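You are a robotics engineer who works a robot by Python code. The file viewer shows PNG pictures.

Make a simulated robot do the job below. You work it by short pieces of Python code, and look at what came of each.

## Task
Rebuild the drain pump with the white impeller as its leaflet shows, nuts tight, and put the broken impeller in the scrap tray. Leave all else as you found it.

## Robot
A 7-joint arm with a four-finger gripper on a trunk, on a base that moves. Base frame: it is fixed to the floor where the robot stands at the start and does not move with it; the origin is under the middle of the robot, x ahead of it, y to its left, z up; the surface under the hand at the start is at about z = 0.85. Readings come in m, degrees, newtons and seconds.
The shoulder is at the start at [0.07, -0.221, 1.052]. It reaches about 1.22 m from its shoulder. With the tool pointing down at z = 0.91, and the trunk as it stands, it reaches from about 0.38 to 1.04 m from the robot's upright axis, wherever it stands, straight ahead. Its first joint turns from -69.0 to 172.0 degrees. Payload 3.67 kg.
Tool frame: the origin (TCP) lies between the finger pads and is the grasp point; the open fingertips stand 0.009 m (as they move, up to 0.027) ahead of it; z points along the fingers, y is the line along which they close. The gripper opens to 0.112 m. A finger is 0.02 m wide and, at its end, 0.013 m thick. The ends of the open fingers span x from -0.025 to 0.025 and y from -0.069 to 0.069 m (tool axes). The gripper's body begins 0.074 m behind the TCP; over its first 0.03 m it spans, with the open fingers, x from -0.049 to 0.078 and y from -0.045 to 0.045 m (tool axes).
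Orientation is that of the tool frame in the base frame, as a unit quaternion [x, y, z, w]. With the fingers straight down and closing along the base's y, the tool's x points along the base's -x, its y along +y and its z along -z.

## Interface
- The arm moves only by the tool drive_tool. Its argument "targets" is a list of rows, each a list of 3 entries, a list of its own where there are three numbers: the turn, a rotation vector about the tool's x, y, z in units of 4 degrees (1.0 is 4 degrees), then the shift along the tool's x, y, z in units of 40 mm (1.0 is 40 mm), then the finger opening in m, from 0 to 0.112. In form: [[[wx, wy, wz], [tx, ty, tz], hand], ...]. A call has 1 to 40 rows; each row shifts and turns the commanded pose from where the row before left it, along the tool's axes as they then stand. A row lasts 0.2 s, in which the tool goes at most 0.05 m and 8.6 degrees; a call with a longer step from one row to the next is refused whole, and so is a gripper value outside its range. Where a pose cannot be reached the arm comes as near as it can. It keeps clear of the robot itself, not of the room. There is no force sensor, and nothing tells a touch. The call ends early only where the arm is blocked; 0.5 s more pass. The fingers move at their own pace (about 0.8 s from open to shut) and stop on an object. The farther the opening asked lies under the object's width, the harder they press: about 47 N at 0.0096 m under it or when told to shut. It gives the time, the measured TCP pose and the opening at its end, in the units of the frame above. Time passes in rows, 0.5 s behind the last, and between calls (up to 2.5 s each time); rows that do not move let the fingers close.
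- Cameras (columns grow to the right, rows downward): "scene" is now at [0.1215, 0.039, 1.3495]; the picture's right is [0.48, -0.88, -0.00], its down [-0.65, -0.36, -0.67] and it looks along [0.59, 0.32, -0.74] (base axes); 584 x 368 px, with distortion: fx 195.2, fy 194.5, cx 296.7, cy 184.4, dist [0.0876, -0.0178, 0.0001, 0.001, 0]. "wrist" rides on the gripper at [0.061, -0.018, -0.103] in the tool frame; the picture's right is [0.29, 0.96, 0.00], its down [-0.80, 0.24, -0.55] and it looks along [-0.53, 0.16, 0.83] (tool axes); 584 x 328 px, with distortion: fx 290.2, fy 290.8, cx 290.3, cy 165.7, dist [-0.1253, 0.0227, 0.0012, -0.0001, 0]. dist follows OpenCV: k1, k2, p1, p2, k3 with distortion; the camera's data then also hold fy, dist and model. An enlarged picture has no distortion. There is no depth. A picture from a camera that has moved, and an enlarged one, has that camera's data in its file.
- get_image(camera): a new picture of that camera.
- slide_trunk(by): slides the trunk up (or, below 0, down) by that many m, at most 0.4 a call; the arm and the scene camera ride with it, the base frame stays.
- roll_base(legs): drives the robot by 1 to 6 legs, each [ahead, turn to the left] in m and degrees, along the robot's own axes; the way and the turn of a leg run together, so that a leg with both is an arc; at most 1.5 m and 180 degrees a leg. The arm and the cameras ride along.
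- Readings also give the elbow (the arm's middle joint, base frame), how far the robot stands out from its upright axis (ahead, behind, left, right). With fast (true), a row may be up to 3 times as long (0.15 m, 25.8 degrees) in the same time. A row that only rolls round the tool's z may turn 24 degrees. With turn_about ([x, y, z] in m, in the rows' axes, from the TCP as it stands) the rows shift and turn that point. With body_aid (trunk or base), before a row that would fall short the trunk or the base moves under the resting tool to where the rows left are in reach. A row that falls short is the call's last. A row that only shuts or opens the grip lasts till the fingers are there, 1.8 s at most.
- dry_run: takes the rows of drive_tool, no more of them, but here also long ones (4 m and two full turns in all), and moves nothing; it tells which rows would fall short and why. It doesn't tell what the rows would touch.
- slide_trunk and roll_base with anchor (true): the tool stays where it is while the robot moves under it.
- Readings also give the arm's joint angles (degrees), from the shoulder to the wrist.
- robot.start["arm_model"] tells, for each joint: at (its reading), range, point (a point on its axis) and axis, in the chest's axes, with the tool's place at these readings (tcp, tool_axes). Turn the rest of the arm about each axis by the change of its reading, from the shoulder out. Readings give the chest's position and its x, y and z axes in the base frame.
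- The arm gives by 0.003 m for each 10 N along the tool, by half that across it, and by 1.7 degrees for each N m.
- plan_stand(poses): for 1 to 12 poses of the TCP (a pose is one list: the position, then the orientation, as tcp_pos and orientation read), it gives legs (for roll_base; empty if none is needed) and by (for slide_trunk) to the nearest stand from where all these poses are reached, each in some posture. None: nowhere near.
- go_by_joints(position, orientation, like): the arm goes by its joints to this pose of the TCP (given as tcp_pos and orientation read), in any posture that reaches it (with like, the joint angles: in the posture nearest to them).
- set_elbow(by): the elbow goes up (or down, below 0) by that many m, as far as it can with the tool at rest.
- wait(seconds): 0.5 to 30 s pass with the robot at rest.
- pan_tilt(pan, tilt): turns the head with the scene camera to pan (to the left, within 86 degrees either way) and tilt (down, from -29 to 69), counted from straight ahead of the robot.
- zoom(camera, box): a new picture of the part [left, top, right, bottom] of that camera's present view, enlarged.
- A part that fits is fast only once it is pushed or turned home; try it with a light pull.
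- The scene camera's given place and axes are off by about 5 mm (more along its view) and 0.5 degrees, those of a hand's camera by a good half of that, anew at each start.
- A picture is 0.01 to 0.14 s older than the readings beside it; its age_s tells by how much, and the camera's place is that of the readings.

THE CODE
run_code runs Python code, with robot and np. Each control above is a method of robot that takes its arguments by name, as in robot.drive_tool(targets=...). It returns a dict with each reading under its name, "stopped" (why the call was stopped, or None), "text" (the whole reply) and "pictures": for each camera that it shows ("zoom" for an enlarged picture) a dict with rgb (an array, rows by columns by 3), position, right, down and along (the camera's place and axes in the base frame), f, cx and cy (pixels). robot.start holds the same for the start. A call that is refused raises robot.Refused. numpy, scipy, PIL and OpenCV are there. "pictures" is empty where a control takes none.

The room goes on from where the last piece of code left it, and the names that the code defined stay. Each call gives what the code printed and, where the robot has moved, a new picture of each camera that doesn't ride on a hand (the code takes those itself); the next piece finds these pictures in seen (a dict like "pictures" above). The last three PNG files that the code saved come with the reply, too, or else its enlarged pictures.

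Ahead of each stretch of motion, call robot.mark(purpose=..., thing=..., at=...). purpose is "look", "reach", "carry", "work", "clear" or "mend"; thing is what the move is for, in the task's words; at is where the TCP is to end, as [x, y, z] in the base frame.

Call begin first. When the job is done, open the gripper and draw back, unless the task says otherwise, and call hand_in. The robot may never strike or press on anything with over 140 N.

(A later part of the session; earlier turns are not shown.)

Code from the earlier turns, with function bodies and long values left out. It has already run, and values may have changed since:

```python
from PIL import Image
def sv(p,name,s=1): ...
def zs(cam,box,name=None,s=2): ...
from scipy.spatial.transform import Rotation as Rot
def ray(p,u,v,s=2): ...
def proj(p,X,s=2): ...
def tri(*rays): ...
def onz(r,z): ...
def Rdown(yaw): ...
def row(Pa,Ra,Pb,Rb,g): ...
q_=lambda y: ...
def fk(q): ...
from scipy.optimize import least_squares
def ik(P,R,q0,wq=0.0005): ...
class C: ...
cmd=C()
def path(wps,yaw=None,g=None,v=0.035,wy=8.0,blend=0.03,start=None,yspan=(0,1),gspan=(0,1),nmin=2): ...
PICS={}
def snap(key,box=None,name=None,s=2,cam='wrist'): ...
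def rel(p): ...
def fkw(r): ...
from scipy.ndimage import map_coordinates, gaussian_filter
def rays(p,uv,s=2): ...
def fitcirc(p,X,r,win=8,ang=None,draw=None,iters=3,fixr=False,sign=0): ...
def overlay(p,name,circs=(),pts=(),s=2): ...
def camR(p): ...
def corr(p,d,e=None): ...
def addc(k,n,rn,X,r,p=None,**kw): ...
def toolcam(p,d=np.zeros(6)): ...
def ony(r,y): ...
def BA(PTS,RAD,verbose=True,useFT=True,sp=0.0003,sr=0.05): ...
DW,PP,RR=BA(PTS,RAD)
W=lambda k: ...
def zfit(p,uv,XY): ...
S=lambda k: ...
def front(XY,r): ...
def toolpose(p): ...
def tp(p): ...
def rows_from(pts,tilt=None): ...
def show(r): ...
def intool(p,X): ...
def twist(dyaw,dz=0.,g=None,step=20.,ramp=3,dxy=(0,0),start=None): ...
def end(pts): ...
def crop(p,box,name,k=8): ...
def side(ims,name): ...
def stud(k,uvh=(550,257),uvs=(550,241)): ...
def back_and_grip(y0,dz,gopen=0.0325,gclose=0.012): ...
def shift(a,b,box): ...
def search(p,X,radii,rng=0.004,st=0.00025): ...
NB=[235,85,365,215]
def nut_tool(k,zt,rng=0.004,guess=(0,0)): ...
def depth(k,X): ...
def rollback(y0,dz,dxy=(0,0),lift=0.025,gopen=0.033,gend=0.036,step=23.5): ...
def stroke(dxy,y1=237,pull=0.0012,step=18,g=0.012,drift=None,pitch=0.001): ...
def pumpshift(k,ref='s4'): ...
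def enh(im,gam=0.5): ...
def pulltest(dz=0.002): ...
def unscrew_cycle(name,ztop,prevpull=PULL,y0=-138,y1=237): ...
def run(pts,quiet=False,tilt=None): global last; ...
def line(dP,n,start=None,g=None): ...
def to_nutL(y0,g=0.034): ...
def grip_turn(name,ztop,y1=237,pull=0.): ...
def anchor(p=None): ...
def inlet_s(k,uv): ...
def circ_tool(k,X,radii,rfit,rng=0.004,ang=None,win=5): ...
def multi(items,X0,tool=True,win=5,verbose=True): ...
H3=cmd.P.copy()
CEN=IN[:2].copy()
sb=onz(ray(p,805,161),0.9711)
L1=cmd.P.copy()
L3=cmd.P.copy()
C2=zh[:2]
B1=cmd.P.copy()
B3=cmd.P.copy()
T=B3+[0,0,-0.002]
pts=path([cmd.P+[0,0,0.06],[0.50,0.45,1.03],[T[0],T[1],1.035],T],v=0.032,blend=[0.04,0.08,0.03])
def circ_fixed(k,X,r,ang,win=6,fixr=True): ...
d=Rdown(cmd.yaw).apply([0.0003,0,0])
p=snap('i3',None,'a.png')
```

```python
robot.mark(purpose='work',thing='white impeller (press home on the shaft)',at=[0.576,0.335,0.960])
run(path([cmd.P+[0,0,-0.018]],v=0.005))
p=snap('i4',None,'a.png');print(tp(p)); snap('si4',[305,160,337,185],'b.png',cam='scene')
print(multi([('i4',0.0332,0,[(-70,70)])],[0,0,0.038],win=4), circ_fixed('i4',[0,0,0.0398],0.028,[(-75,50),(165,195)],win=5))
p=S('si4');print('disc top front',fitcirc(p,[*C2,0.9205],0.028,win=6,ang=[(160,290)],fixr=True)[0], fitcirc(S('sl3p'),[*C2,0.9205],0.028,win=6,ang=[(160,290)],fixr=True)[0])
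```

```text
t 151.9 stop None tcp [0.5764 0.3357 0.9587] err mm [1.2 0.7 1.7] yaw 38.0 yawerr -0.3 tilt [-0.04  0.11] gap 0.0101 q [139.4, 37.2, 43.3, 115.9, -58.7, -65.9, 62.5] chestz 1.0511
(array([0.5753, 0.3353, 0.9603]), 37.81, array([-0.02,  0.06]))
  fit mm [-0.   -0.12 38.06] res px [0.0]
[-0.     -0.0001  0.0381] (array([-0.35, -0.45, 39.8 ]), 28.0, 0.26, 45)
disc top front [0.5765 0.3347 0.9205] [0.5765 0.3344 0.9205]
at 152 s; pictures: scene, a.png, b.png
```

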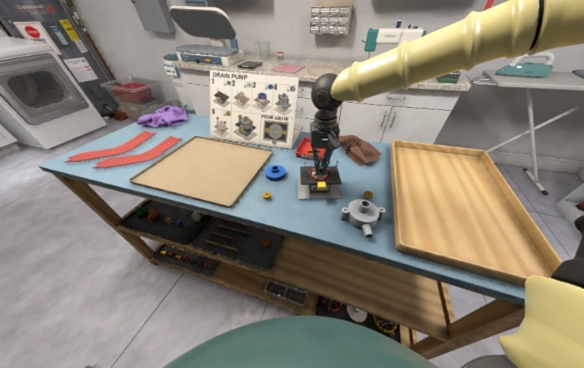

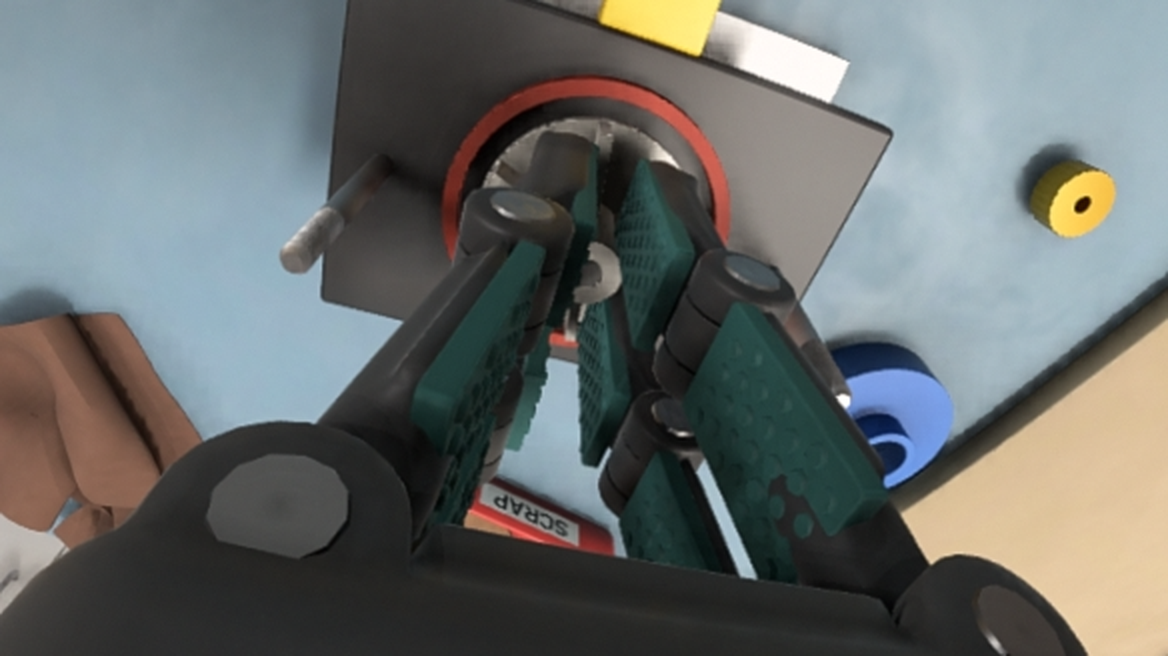

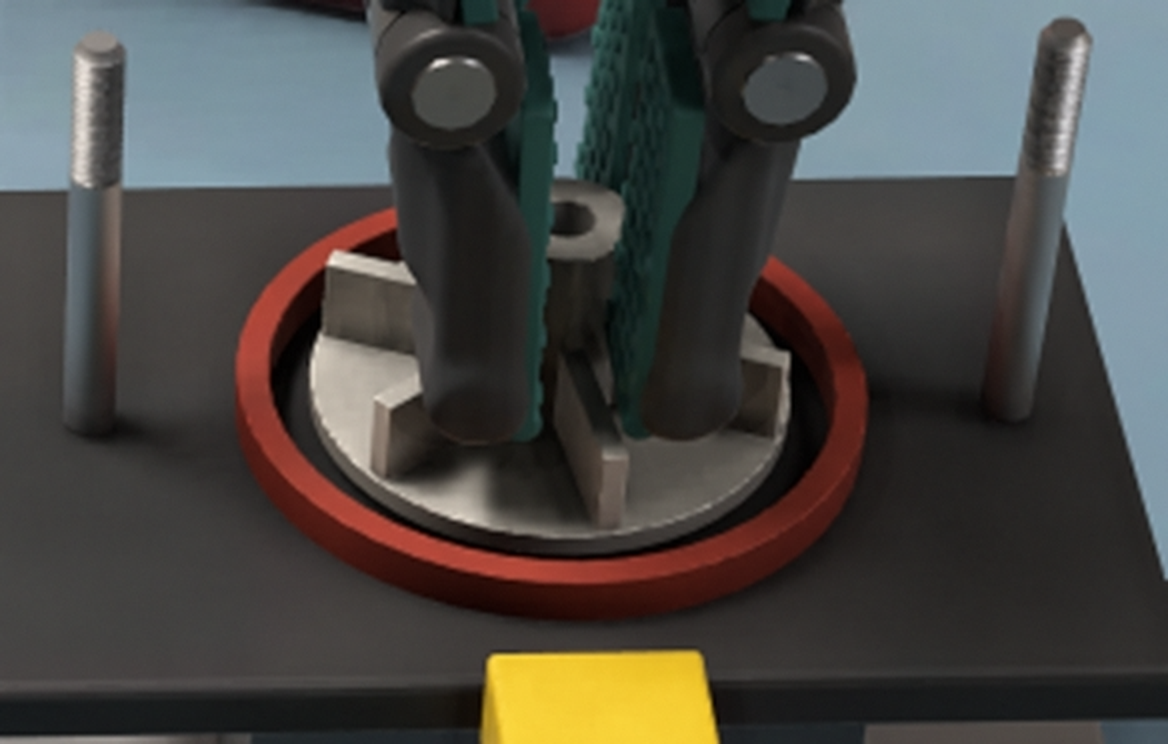

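```python
robot.mark(purpose='reach',thing='blue liner',at=[0.542,0.513,0.899])
pts=[(cmd.P+[0,0,0.002],cmd.yaw,0.026),(cmd.P+[0,0,0.004],cmd.yaw,0.028)]
pts+=path([[cmd.P[0],cmd.P[1],1.025],[L3[0],L3[1],1.0],L3+[0,0,0.0012]],g=0.046,v=0.03,blend=[0.025,0.06],start=end(pts),gspan=(0.25,0.7))
for P,_,_ in pts: 
    dd=np.hypot(P[0]-0.542,P[1]-0.377)
    if dd<0.06: print('near stud',round(dd,3),'tips',round(P[2]-0.027,3))
print(len(pts),robot.dry_run(targets=rows_from(pts))['text'])
run(pts)
p=snap('l4',None,'a.png');print(tp(p)); snap('l4z',NB)
X=circ_tool('l4z',[0,0,0.015],[0.0121,0.0159],0.0121);print(X)
Xl=multi([('l4z',0.0121,0,None),('l4z',0.0159,0,None)],X[0])
snap('si5',[305,160,337,185],'c.png',cam='scene')
p=S('si5');print('hub',zfit(p,fitcirc(p,[*C2,0.9449],0.0034,win=8)[4],C2), 'ring',fitcirc(p,[*C2,0.9215],0.0332,win=6,ang=[(150,290)],fixr=True)[0])
p=S('sl3p');print('old hub',zfit(p,fitcirc(p,[*C2,0.9449],0.0034,win=8)[4],C2), 'ring',fitcirc(p,[*C2,0.9215],0.0332,win=6,ang=[(150,290)],fixr=True)[0])
```

```text
near stud 0.054 tips 0.932
near stud 0.054 tips 0.934
near stud 0.054 tips 0.94
near stud 0.054 tips 0.956
near stud 0.053 tips 0.98
near stud 0.036 tips 0.995
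near stud 0.024 tips 0.991
near stud 0.038 tips 0.987
16 every row is in reach
t 155.6 stop None tcp [0.5413 0.5138 0.8981] err mm [ 1.3  0.8 -1.6] yaw 38.0 yawerr -0.19 tilt [0.22 0.07] gap 0.0456 q [126.7, 18.2, 47.4, 98.3, -55.2, -61.3, 64.2] chestz 1.0528
(array([0.5407, 0.5132, 0.9   ]), 37.82, array([ 0.25, -0.13]))
(array([-0.0006,  0.0019,  0.015 ]), np.float64(0.012158271765667025), 0.37, 120, array([566.7121, 267.3332]))
  fit mm [-0.54  1.86 14.79] res px [0.16, -0.15]
hub [0.5762 0.3344 0.9449] ring [0.5765 0.3347 0.9215]
old hub [0.5763 0.3342 0.9448] ring [0.5764 0.3346 0.9215]
at 156 s; pictures: scene, a.png, c.png
```

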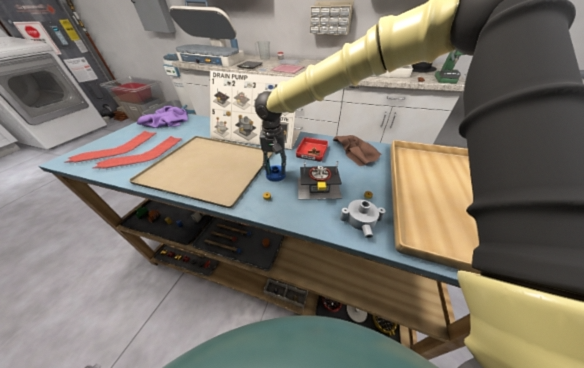

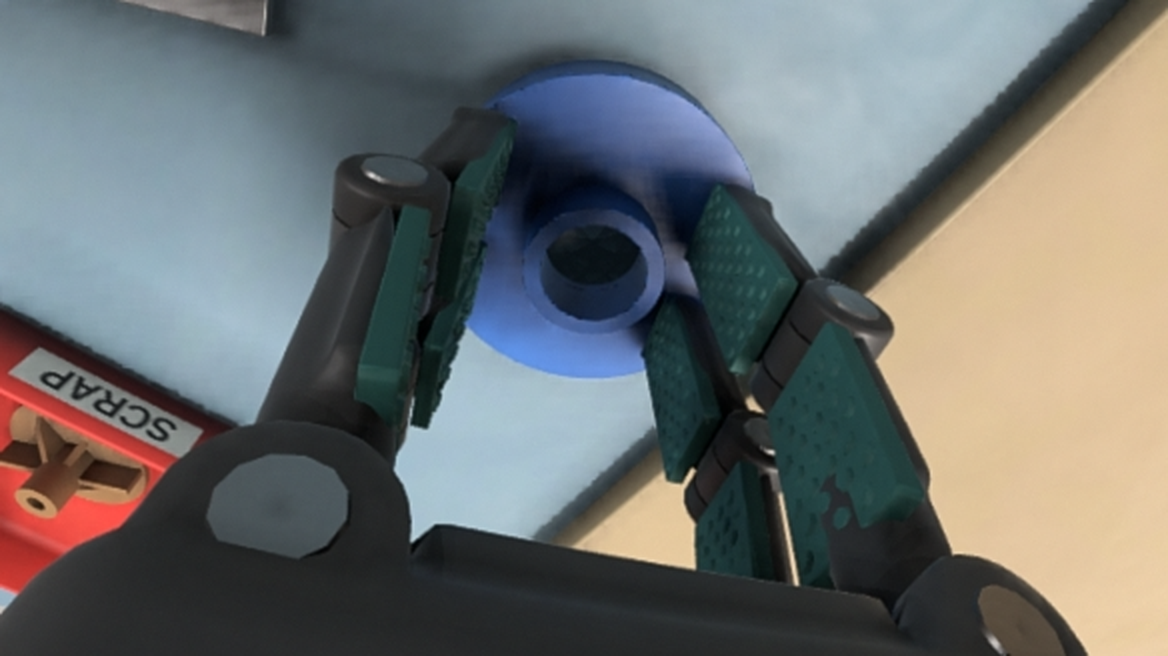

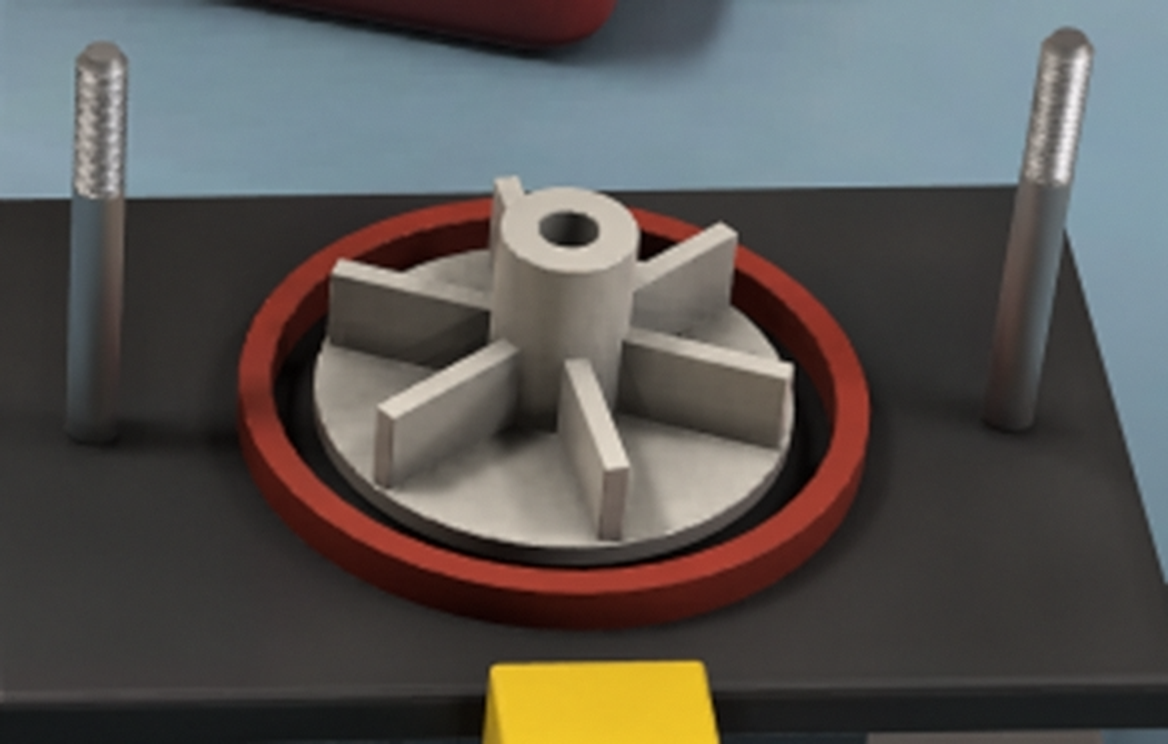

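```python
d=Rdown(cmd.yaw).apply([Xl[0],Xl[1]-0.0001,0]); P=cmd.P+[d[0],d[1],0]
run([(P,cmd.yaw,0.040),(P,cmd.yaw,0.018)])
robot.mark(purpose='carry',thing='blue liner (over the impeller)',at=[0.576,0.335,0.966])
T=np.array([B1[0]-0.0002,B1[1]-0.0001,L1[2]+0.015])
pts=path([[cmd.P[0],cmd.P[1],1.035],[T[0],T[1],1.045],T],v=0.028,blend=[0.05,0.02])
for P,_,_ in pts: 
    dd=np.hypot(P[0]-0.542,P[1]-0.377)
    if dd<0.06: print('near stud',round(dd,3),'bottom',round(P[2]-0.0513,3))
print(len(pts),robot.dry_run(targets=rows_from(pts))['text'])
run(pts)
p=snap('l5',None,'a.png');print(tp(p)); snap('l5z',NB); snap('l5b',[330,0,460,100]); snap('l5a',[140,0,280,140]); snap('sl5',[305,155,337,185],'b.png',cam='scene')
multi([('l5z',0.0121,0,None),('l5z',0.0159,0,[(-50,50),(140,220)])],[0,0.0002,0.0145])
```

```text
t 156.3 stop None tcp [0.5402 0.5155 0.8983] err mm [ 0.9  0.8 -1.4] yaw 38.0 yawerr -0.19 tilt [0.22 0.07] gap 0.0287 q [126.7, 18.0, 47.5, 98.1, -55.1, -61.2, 64.2] chestz 1.0528
near stud 0.054 bottom 0.988
near stud 0.033 bottom 0.99
near stud 0.025 bottom 0.991
near stud 0.04 bottom 0.993
near stud 0.053 bottom 0.975
near stud 0.054 bottom 0.951
near stud 0.054 bottom 0.936
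near stud 0.054 bottom 0.931
16 every row is in reach
t 160.6 stop None tcp [0.5759 0.335  0.9803] err mm [ 0.7 -0.  -1.7] yaw 38.0 yawerr -0.19 tilt [0.22 0.07] gap 0.0287 q [140.4, 37.4, 44.2, 115.4, -57.8, -67.8, 62.2] chestz 1.0515
(array([0.5755, 0.3354, 0.9792]), 37.89, array([ 0.21, -0.03]))
  fit mm [-0.48  0.08 14.11] res px [0.07, -0.3]
at 161 s; pictures: scene, a.png, b.png
```

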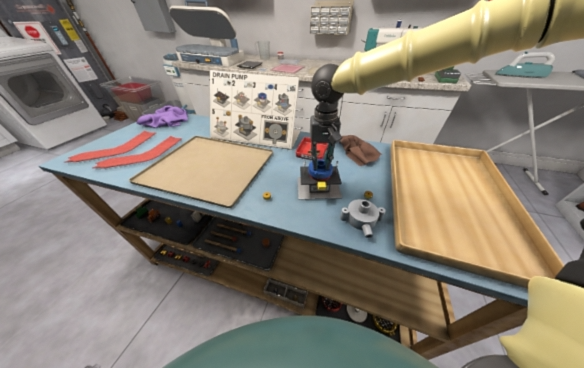

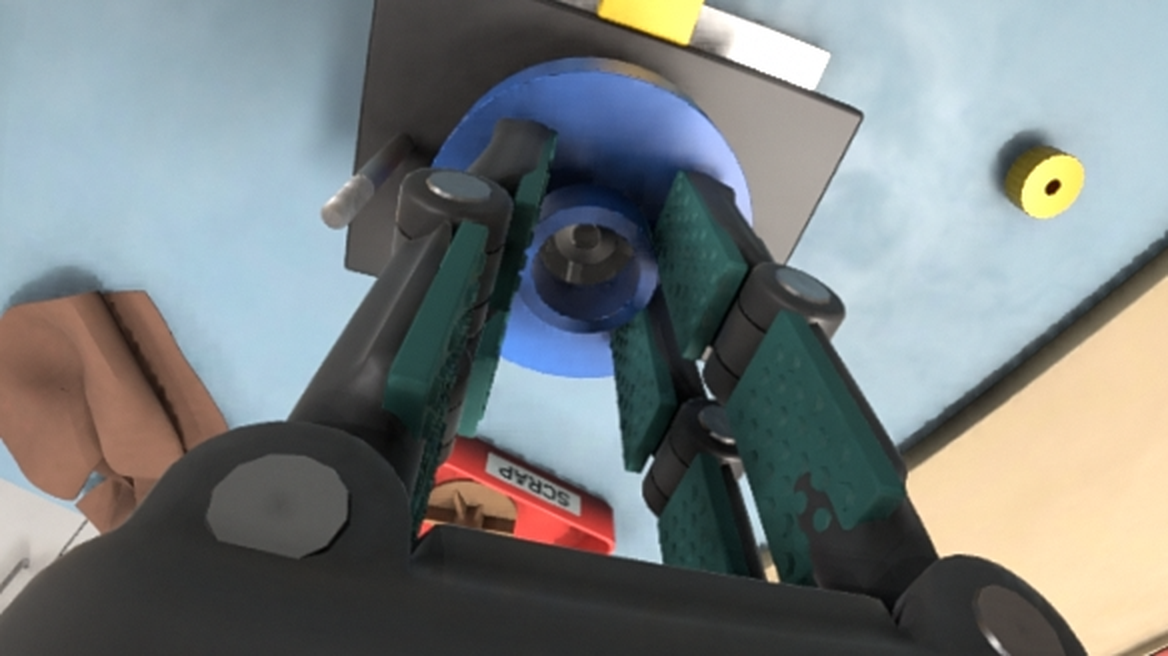

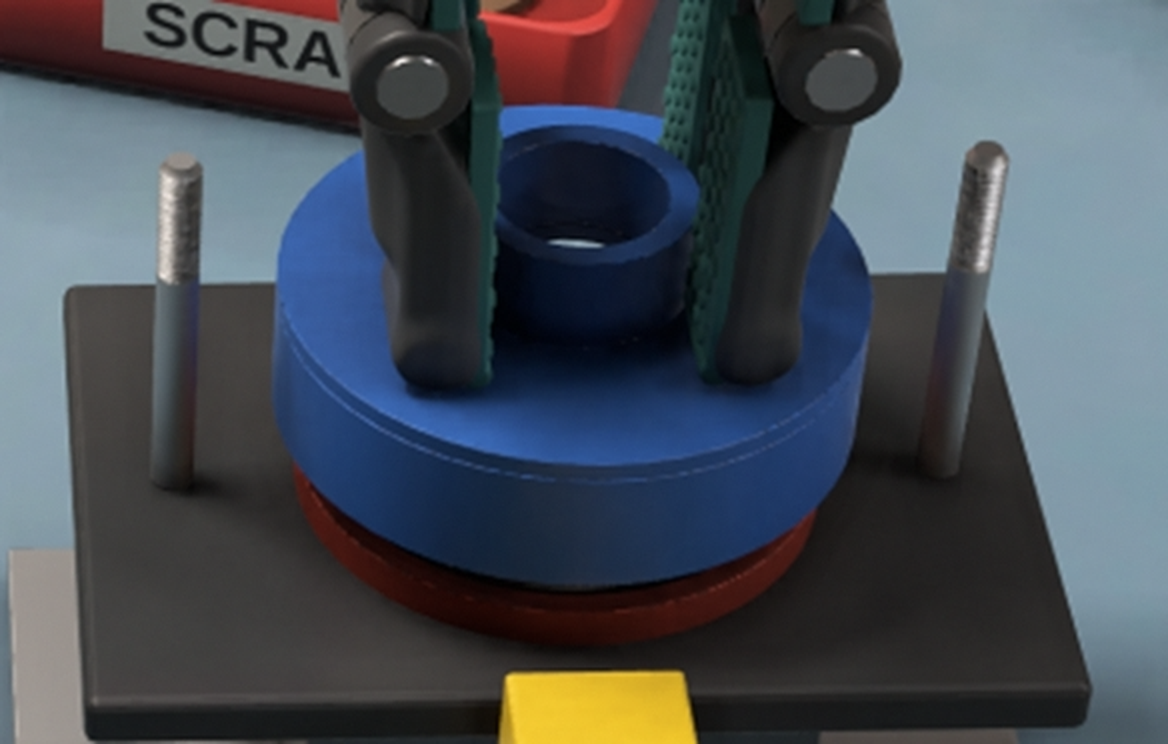

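```python
def edge_pts(p,A,B,n=25,win=4):
    """sub-pixel edge points along the picture line A-B (1x px)"""
    img=gaussian_filter(p['rgb'].astype(float),(0.6,0.6,0));H,Wd=img.shape[:2];out=[]
    for i in range(len(A)):
        nn=B[i]; t=np.arange(-win,win+.01,0.1); pts=A[i]+t[:,None]*nn
        if pts.min()<1 or pts[:,0].max()>Wd-2 or pts[:,1].max()>H-2: out.append([np.nan,np.nan]); continue
        v=np.array([map_coordinates(img[:,:,k],[pts[:,1],pts[:,0]],order=1) for k in range(3)])
        gm=np.linalg.norm(np.gradient(gaussian_filter(v,(0,4),mode='nearest'),axis=1),axis=0); j=gm.argmax()
        out.append(pts[j] if 1<j<len(t)-2 and gm[j]>0.3 else [np.nan,np.nan])
    return np.array(out)
def Tp(x,L):  # pump frame (axes like tool's, origin ring centre at ring top) -> tool frame
    return Rot.from_euler('z',x[3]).apply(L)+x[:3]
SEG={'R':((0.040,-0.0675),(0.012,-0.0675)),'F1':((0.047,-0.03),(0.047,-0.018)),'F2':((0.047,0.015),(0.047,0.06)),'L':((0.042,0.0675),(0.012,0.0675)),'B':((-0.047,-0.062),(-0.047,-0.055))}
def plate_edges(k,x,seg,win):
    p=toolcam(PICS[k],DW); out={}
    for n,(a_,b_) in seg.items():
        t=np.linspace(0,1,25)[:,None]; L=np.c_[np.array(a_)*(1-t)+np.array(b_)*t,np.full(25,0.006)]
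        u=proj(p,Tp(x,L),1); tg=np.gradient(u,axis=0); nn=np.c_[-tg[:,1],tg[:,0]]; nn/=np.linalg.norm(nn,axis=1)[:,None]
        E=edge_pts(p,u,nn,win=win); E=E[~np.isnan(E[:,0])]
        if len(E)>5: out[n]=rays(p,E,1)
    return p,out
def back(p,D,x):
    o=p['position']; Q=o+D*((x[2]+0.006-o[2])/D[:,2])[:,None]; return Rot.from_euler('z',-x[3]).apply(Q-x[:3])
REFS={'b1':[0.2,-0.05,39.08],'b3':[0.42,0.05,67.23],'i2':[0.64,0.06,64.57],'i3':[-0.33,0.45,53.13],'i4':[0,-0.12,38.06]}
for k,v in REFS.items():
    x=np.r_[np.array(v)/1000,0]; p,E=plate_edges(k,x,SEG,6)
    print(k,{n:(np.median(back(p,D,x)[:,1 if n in 'RL' else 0])*1000).round(2) for n,D in E.items()},{n:round(float(np.degrees(np.polyfit(*(back(p,D,x)[:,[0,1] if n in 'RL' else [1,0]].T),1)[0])),2) for n,D in E.items()})
```

```text
b1 {'R': np.float64(-67.84), 'F2': np.float64(47.33), 'L': np.float64(67.56), 'B': np.float64(-46.34)} {'R': 0.13, 'F2': 0.81, 'L': 0.05, 'B': 0.98}
b3 {'R': np.float64(-67.9), 'F2': np.float64(47.27), 'L': np.float64(67.77), 'B': np.float64(-46.37)} {'R': 0.07, 'F2': 1.02, 'L': 0.01, 'B': 0.59}
i2 {'R': np.float64(-68.04), 'F2': np.float64(47.42), 'L': np.float64(67.63), 'B': np.float64(-46.53)} {'R': 0.06, 'F2': 1.19, 'L': -0.13, 'B': 0.42}
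i3 {'R': np.float64(-68.32), 'F2': np.float64(47.4), 'L': np.float64(67.94), 'B': np.float64(-47.0)} {'R': -0.12, 'F2': 1.26, 'L': -0.11, 'B': -1.19}
i4 {'R': np.float64(-67.92), 'F2': np.float64(47.4), 'L': np.float64(67.62), 'B': np.float64(-46.41)} {'R': 0.05, 'F2': 0.32, 'L': -0.03, 'B': 0.47}
at 161 s; pictures: none, as the robot has not moved
```

```python
def pump_tool(k,z0,segs=('R','F2','L','B'),x0=(0,0),verbose=True):
    x=np.array([x0[0],x0[1],z0,0.])
    for win in (6,3):
        p,E=plate_edges(k,x,{n:SEG[n] for n in segs},win)
        def f(x,split=False):
            out={}
            for n,D in E.items():
                L=back(p,D,x); out[n]={'R':L[:,1]+0.06792,'L':L[:,1]-0.06765,'F2':L[:,0]-0.04735-(L[:,1]-0.0375)*0.016,'B':L[:,0]+0.0464}[n]*1000
            return out if split else np.concatenate(list(out.values()))
        x=least_squares(f,x,loss='cauchy',f_scale=0.2,x_scale=[1e-3,1e-3,1e-3,1e-2]).x
    if verbose: print(k,'pump axis in tool mm',(x[:3]*1000).round(2),'yaw',round(np.degrees(x[3]),2),{n:round(float(np.median(np.abs(v))),2) for n,v in f(x,True).items()})
    return x
for k,z in (('b1',0.039),('i4',0.038),('i3',0.053),('b3',0.067),('l1',0.045),('h1',0.068),('l2',0.111),('h2',0.134),('l5',0.058)):
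    x=pump_tool(k,z,segs=('R','F2','L') if k in('l1','l2','h2') else ('R','F2','L','B'))
for k in ('l1','l2','l5'):
    print(k,circ_fixed(k,[0,0,0.029],0.0405,[(-40,45),(165,200)],win=3), multi([(k+'z',0.0121,0,None),(k+'z',0.0159,0,[(-50,50),(140,220)]),(k+'z',0.0405,0.014,[(165,200)]),(k,0.0405,0.014,[(-40,45)])],[0,0,0.0145]))
```

```text
b1 pump axis in tool mm [ 0.13 -0.04 39.23] yaw 0.06 {'R': 0.06, 'F2': 0.2, 'L': 0.04, 'B': 0.06}
i4 pump axis in tool mm [-0.   -0.13 38.08] yaw 0.02 {'R': 0.04, 'F2': 0.15, 'L': 0.03, 'B': 0.09}
i3 pump axis in tool mm [-0.4   0.31 52.36] yaw -0.05 {'R': 0.06, 'F2': 0.15, 'L': 0.04, 'B': 0.08}
b3 pump axis in tool mm [ 0.33  0.01 67.19] yaw 0.15 {'R': 0.08, 'F2': 0.18, 'L': 0.04, 'B': 0.06}
l1 pump axis in tool mm [ 0.56  0.64 44.91] yaw 0.7 {'R': 0.07, 'F2': 0.09, 'L': 0.1}
h1 pump axis in tool mm [ 0.14  0.42 67.14] yaw 0.31 {'R': 0.08, 'F2': 0.13, 'L': 0.02, 'B': 0.06}
l2 pump axis in tool mm [  0.73   0.55 109.83] yaw 0.85 {'R': 0.07, 'F2': 0.13, 'L': 0.1}
h2 pump axis in tool mm [ -0.28  -0.28 133.77] yaw 0.45 {'R': 0.08, 'F2': 0.19, 'L': 0.1}
l5 pump axis in tool mm [ 0.16  0.12 57.34] yaw 0.26 {'R': 0.06, 'F2': 0.16, 'L': 0.04, 'B': 0.11}
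  fit mm [-0.08 -0.01 15.28] res px [-0.03, -0.05, -0.84, 0.48]
l1 (array([ 0.21, -0.33, 29.  ]), 40.5, 0.11, 41) [-0.0001 -0.      0.0153]
  fit mm [ 0.01  0.01 15.09] res px [0.1, -0.09, -1.18, 0.07]
l2 (array([ 0.14, -0.21, 29.  ]), 40.5, 0.12, 41) [0.     0.     0.0151]
  fit mm [-0.75  0.04 14.63] res px [0.17, -0.01, -0.52, 0.14]
l5 (array([-0.6 , -0.15, 29.  ]), 40.5, 0.08, 40) [-0.0008  0.      0.0146]
at 161 s; pictures: none, as the robot has not moved
```

```python
d=Rdown(cmd.yaw).apply([0.0008,0.0001,0])
pts=[(cmd.P+[d[0],d[1],-0.001],cmd.yaw,cmd.g)]
pts+=path([pts[0][0]+[0,0,-0.0145]],v=0.004,start=end(pts))
run(pts)
p=snap('l6',None,'a.png');print(tp(p)); snap('l6z',NB); snap('sl6',[300,150,345,200],'b.png',cam='scene')
x=pump_tool('l6',0.0445); k='l6'; multi([(k+'z',0.0121,0,None),(k+'z',0.0159,0,[(-50,50),(140,220)]),(k+'z',0.0405,0.014,[(165,200)]),(k,0.0405,0.014,[(-40,45)])],[0,0,0.0145])
for k in ('sh3p','sl6'):
    p=S(k); res=fitcirc(p,[*CEN,0.9368],0.0405,win=6,ang=[(150,290)],fixr=True); print(k,res[0],onz(ray(p,*fitcirc(p,[*sb[:2],0.9711],0.002,win=4,fixr=True)[4]),0.9711))
```

```text
t 162.1 stop None tcp [0.5754 0.3346 0.9679] err mm [ 0.8 -0.   1.4] yaw 38.0 yawerr -0.19 tilt [0.11 0.04] gap 0.0287 q [139.9, 37.2, 43.5, 116.0, -58.5, -66.4, 62.6] chestz 1.0515
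(array([0.5749, 0.3358, 0.9655]), 37.87, array([ 0.1 , -0.01]))
l6 pump axis in tool mm [-1.11 -0.08 44.08] yaw 0.14 {'R': 0.07, 'F2': 0.14, 'L': 0.04, 'B': 0.1}
  fit mm [-0.66  0.01 14.39] res px [0.3, -0.23, -1.01, 0.16]
sh3p [0.5761 0.3341 0.9368] [0.6088 0.2914 0.9711]
sl6 [0.5752 0.3338 0.9368] [0.6089 0.2912 0.9711]
at 162 s; pictures: scene, a.png, b.png
```

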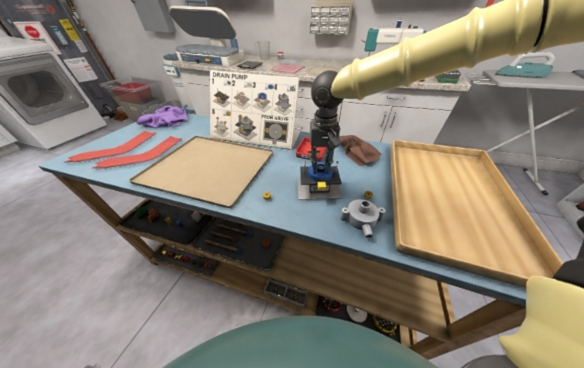

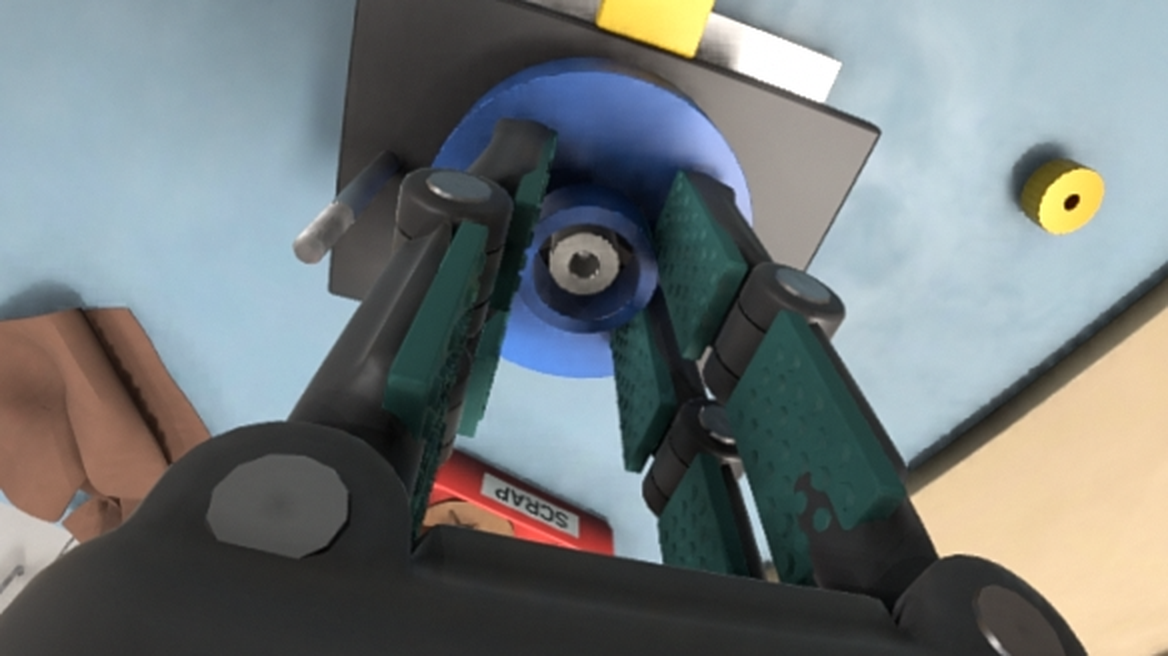

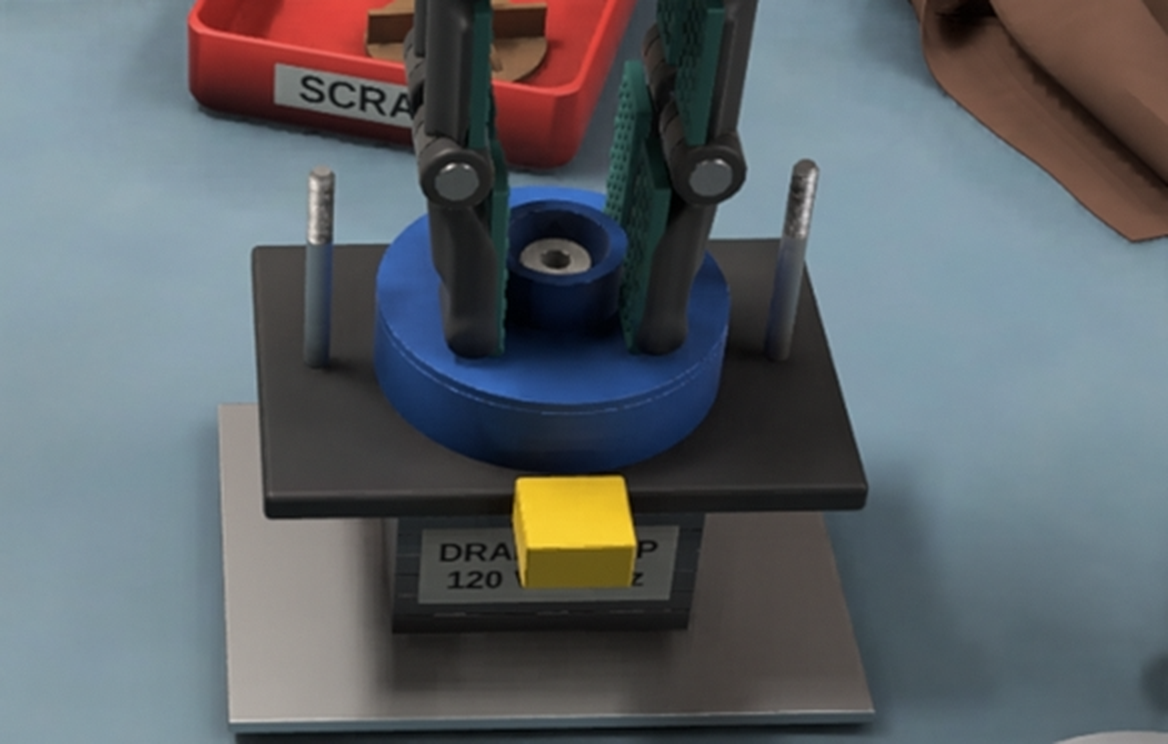

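```python
robot.mark(purpose='reach',thing='pump housing',at=[0.536,0.155,0.922])
d=Rdown(cmd.yaw).apply([-0.0007,0,0]); P=cmd.P+[d[0],d[1],0.0015]
pts=[(P,cmd.yaw,cmd.g),(P,cmd.yaw,0.042)]
pts+=path([[P[0],P[1],1.025],[H3[0],H3[1],1.005],H3+[0,0,0.001]],g=0.046,v=0.03,blend=[0.025,0.05],start=end(pts))
for Q,_,_ in pts: 
    dd=np.hypot(Q[0]-0.6087,Q[1]-0.2914)
    if dd<0.05: print('near stud',round(dd,3),'tips',round(Q[2]-0.027,3))
print(len(pts),robot.dry_run(targets=rows_from(pts))['text'])
run(pts)
p=snap('h4',None,'a.png');print(tp(p)); snap('h4z',NB)
X=circ_tool('h4z',[0,0,0.003],[0.011,0.015],0.011);print(X)
Xi=multi([('h4z',0.01106,0,None),('h4z',0.01494,0,None)],X[0])
snap('sh4',[300,150,345,200],'b.png',cam='scene')
for k in ('sh3p','sh4'):
    p=S(k); res=fitcirc(p,[*CEN,0.9368],0.0405,win=6,fixr=True); print(k,res[0],fitcirc(p,[*CEN,0.9507],0.012,win=6,fixr=True)[0],onz(ray(p,*fitcirc(p,[*sb[:2],0.9711],0.002,win=4,fixr=True)[4]),0.9711))
```

```text
near stud 0.043 tips 0.995
near stud 0.048 tips 0.992
15 every row is in reach
t 166.3 stop None tcp [0.5353 0.1561 0.9227] err mm [0.3 1.1 0.2] yaw 38.0 yawerr -0.19 tilt [0.11 0.04] gap 0.0452 q [151.0, 56.8, 33.6, 137.6, -70.0, -69.5, 68.3] chestz 1.0512
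(array([0.5342, 0.1548, 0.9217]), 37.8, array([ 0.17, -0.01]))
(array([-0.0004, -0.0007,  0.003 ]), np.float64(0.010951916615673338), 0.31, 120, array([540.3427, 325.8982]))
  fit mm [-0.93 -0.49  3.82] res px [-0.05, -0.0]
sh3p [0.5764 0.334  0.9368] [0.5765 0.3342 0.9507] [0.6088 0.2914 0.9711]
sh4 [0.5755 0.3347 0.9368] [0.5755 0.3349 0.9507] [0.6087 0.2914 0.9711]
at 166 s; pictures: scene, a.png, b.png
```

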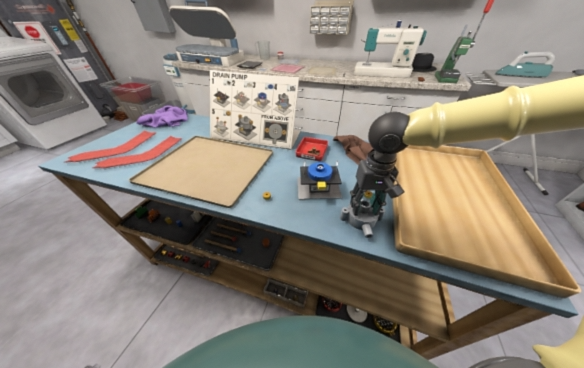

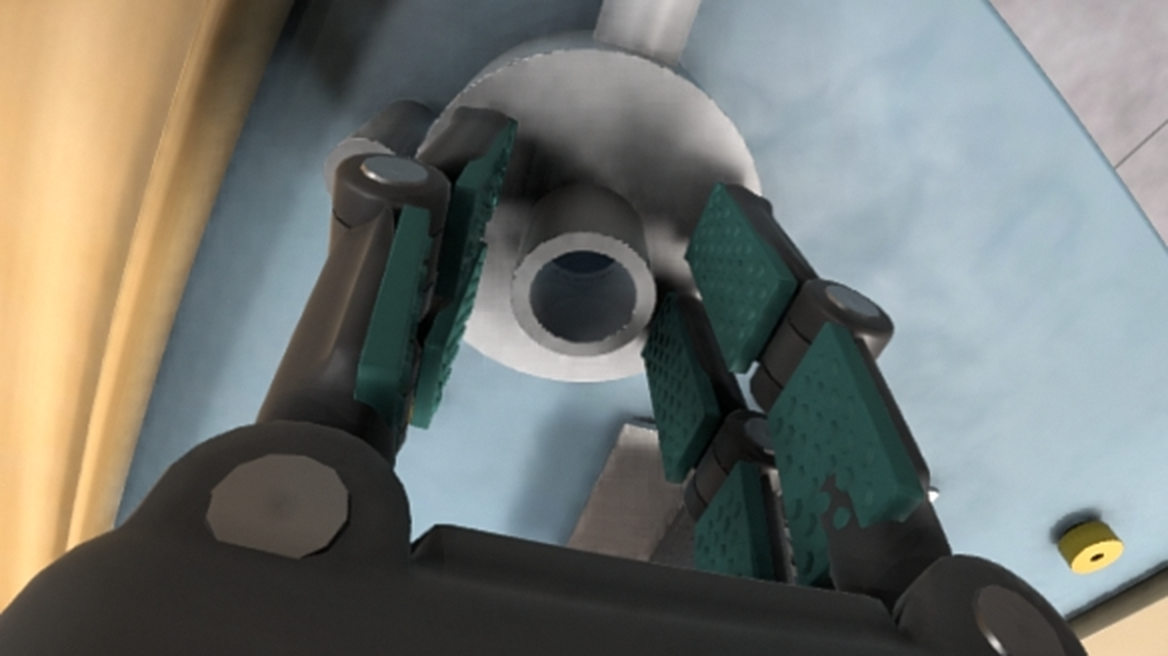

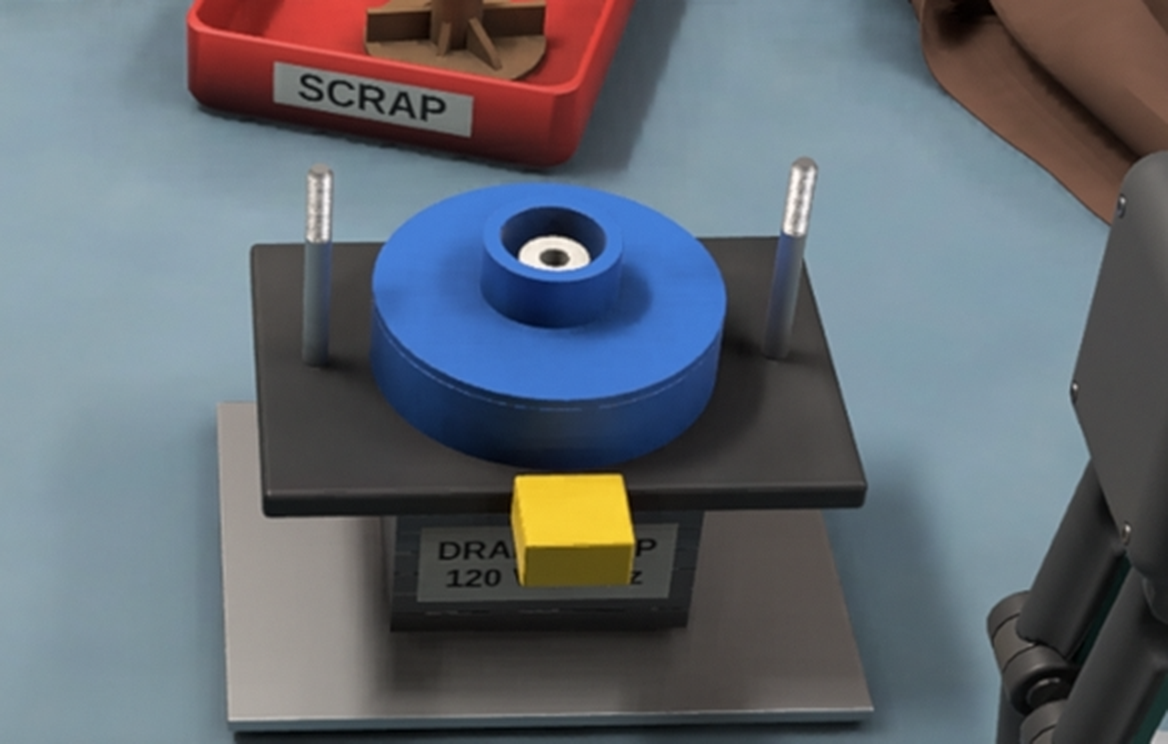

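```python
d=Rdown(cmd.yaw).apply([Xi[0],Xi[1]-0.0001,0]); P=cmd.P+[d[0],d[1],-0.0004]
run([(P,cmd.yaw,0.040),(P,cmd.yaw,0.015)])
robot.mark(purpose='carry',thing='pump housing (onto the studs)',at=[0.576,0.335,0.989])
T=np.array([B1[0],B1[1],1.053])
pts=path([[cmd.P[0],cmd.P[1],1.065],[T[0]-0.004,T[1]-0.02,1.072],T],v=0.028,blend=[0.04,0.015])
for Q,_,_ in pts: print(Q.round(3),round(Q[2]-0.0745,3))
print(len(pts),robot.dry_run(targets=rows_from(pts))['text'])
run(pts)
p=snap('h5',None,'a.png');print(tp(p)); snap('h5z',NB); snap('h5a',[150,0,260,120]); snap('sh5',[305,140,350,190],'b.png',cam='scene')
def housing(k):
    X=multi([(k+'z',0.01106,0,None),(k+'z',0.01494,0,[(-50,50),(140,220)]),(k,0.0446,0.0272,[(-30,-5),(25,50),(165,200)])],[0,0,0.0033])
    p=toolcam(PICS[k+'a'],DW); b=search(p,[0,-0.0545,X[2]+0.028],[0.0038,0.0103],0.003); b=fitcirc(p,b,0.0038,win=5)
    print('  boss R',(b[0]*1000).round(2),round(b[1]*1000,2),'yaw',round(np.degrees(np.arctan2(b[0][0]-X[0],-(b[0][1]-X[1]))),2)); return X,b[0]
for k in ('h2','h3','h5'): print(k); housing(k)
x=pump_tool('h5',0.130,segs=('R','F2','L')); x=pump_tool('h2',0.134,segs=('R','F2','L'))
```

```text
t 167.0 stop None tcp [0.5362 0.1549 0.9224] err mm [ 0.1 -0.2  0.3] yaw 38.0 yawerr -0.19 tilt [0.11 0.04] gap 0.0269 q [151.0, 56.9, 33.6, 137.4, -70.0, -69.5, 68.2] chestz 1.0512
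[0.536 0.155 0.928] 0.853
[0.536 0.155 0.942] 0.867
[0.536 0.155 0.965] 0.89
[0.536 0.155 0.991] 0.916
[0.536 0.155 1.017] 0.942
[0.537 0.158 1.042] 0.968
[0.54  0.173 1.062] 0.987
[0.546 0.198 1.067] 0.992
[0.551 0.223 1.068] 0.993
[0.557 0.249 1.069] 0.995
[0.562 0.274 1.07 ] 0.996
[0.568 0.299 1.071] 0.997
[0.572 0.32  1.066] 0.992
[0.575 0.331 1.057] 0.982
[0.575 0.335 1.053] 0.978
15 every row is in reach
t 170.5 stop None tcp [0.5766 0.3366 1.0516] err mm [ 1.2  1.5 -1.4] yaw 38.0 yawerr -0.19 tilt [-0.03 -0.25] gap 0.0269 q [142.1, 39.0, 50.0, 111.9, -54.5, -76.2, 60.9] chestz 1.051
(array([0.5754, 0.337 , 1.0528]), 37.72, array([ 0.  , -0.18]))
h2
  fit mm [-0.    0.08  3.5 ] res px [-0.0, 0.19, -0.81]
  boss R [  0.35 -54.24  31.5 ] 3.72 yaw 0.37
h3
  fit mm [-0.08  0.06  3.62] res px [0.22, -0.14, -0.54]
  boss R [  0.34 -54.26  31.62] 3.73 yaw 0.44
h5
  fit mm [0.05 0.09 3.69] res px [0.05, -0.07, -0.32]
  boss R [  0.38 -54.28  31.69] 3.73 yaw 0.35
h5 pump axis in tool mm [  0.8   -1.36 130.16] yaw 0.59 {'R': 0.08, 'F2': 0.15, 'L': 0.11}
h2 pump axis in tool mm [ -0.28  -0.28 133.77] yaw 0.45 {'R': 0.08, 'F2': 0.19, 'L': 0.1}
at 170 s; pictures: scene, a.png, b.png
```

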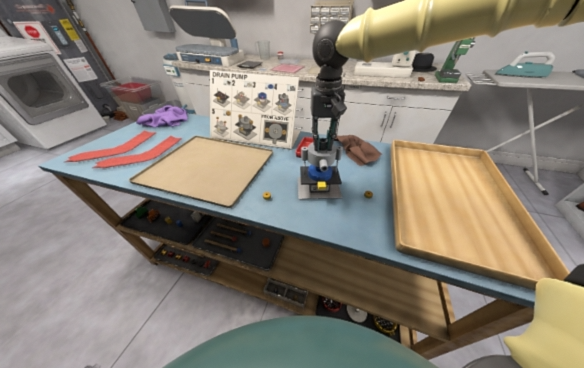

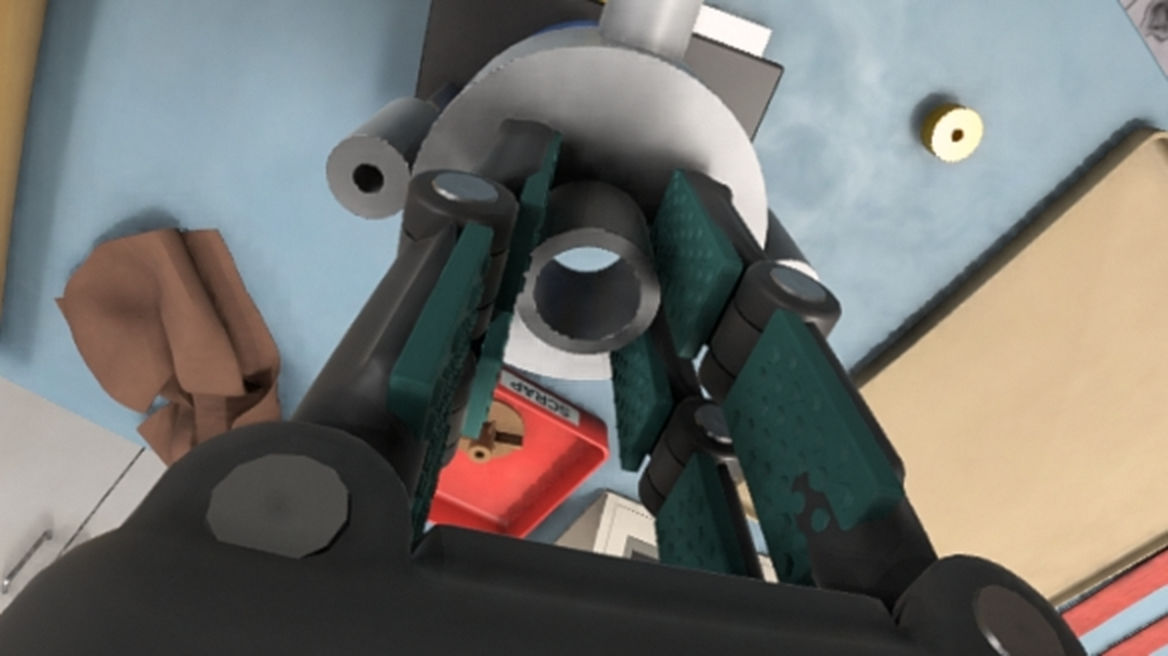

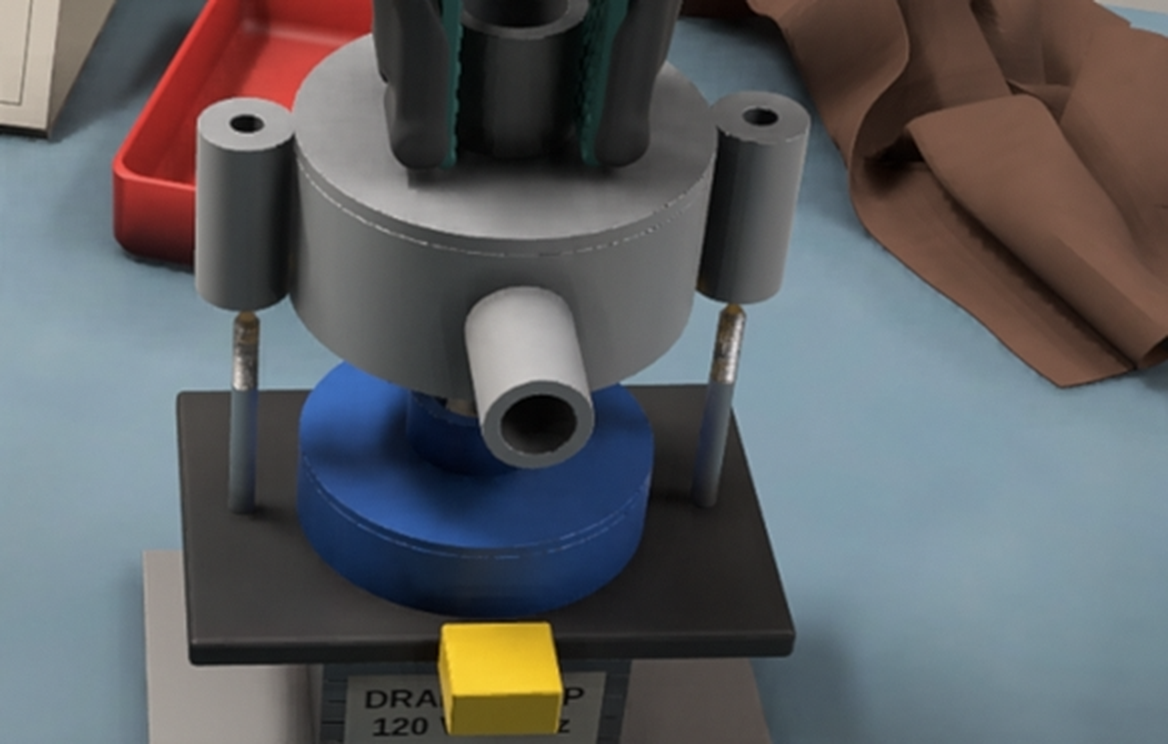

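```python
d=Rdown(cmd.yaw).apply([0.0007,-0.0011,0])
pts=[(cmd.P+[d[0],d[1],-0.001],cmd.yaw,cmd.g)]
pts+=path([pts[0][0]+[0,0,-0.0135]],v=0.004,start=end(pts))
run(pts)
p=snap('h6',None,'a.png');print(tp(p)); snap('h6z',NB); snap('h6a',[150,0,260,120]); snap('sh6',[305,140,350,190],'b.png',cam='scene')
housing('h6'); x=pump_tool('h6',0.116,segs=('R','F2','L'))
```

```text
t 172.1 stop None tcp [0.5776 0.3357 1.0378] err mm [ 2.   1.9 -0.7] yaw 38.0 yawerr -0.19 tilt [-0.03 -0.25] gap 0.0269 q [141.7, 39.1, 49.1, 112.8, -55.3, -74.8, 61.3] chestz 1.051
(array([0.5765, 0.3337, 1.0385]), 37.83, array([ 0.01, -0.25]))
  fit mm [0.1  0.08 3.62] res px [0.14, -0.07, -0.35]
  boss R [  0.39 -54.28  31.62] 3.75 yaw 0.31
h6 pump axis in tool mm [ -0.18   0.25 115.52] yaw 0.64 {'R': 0.06, 'F2': 0.13, 'L': 0.1}
at 172 s; pictures: scene, a.png, b.png
```

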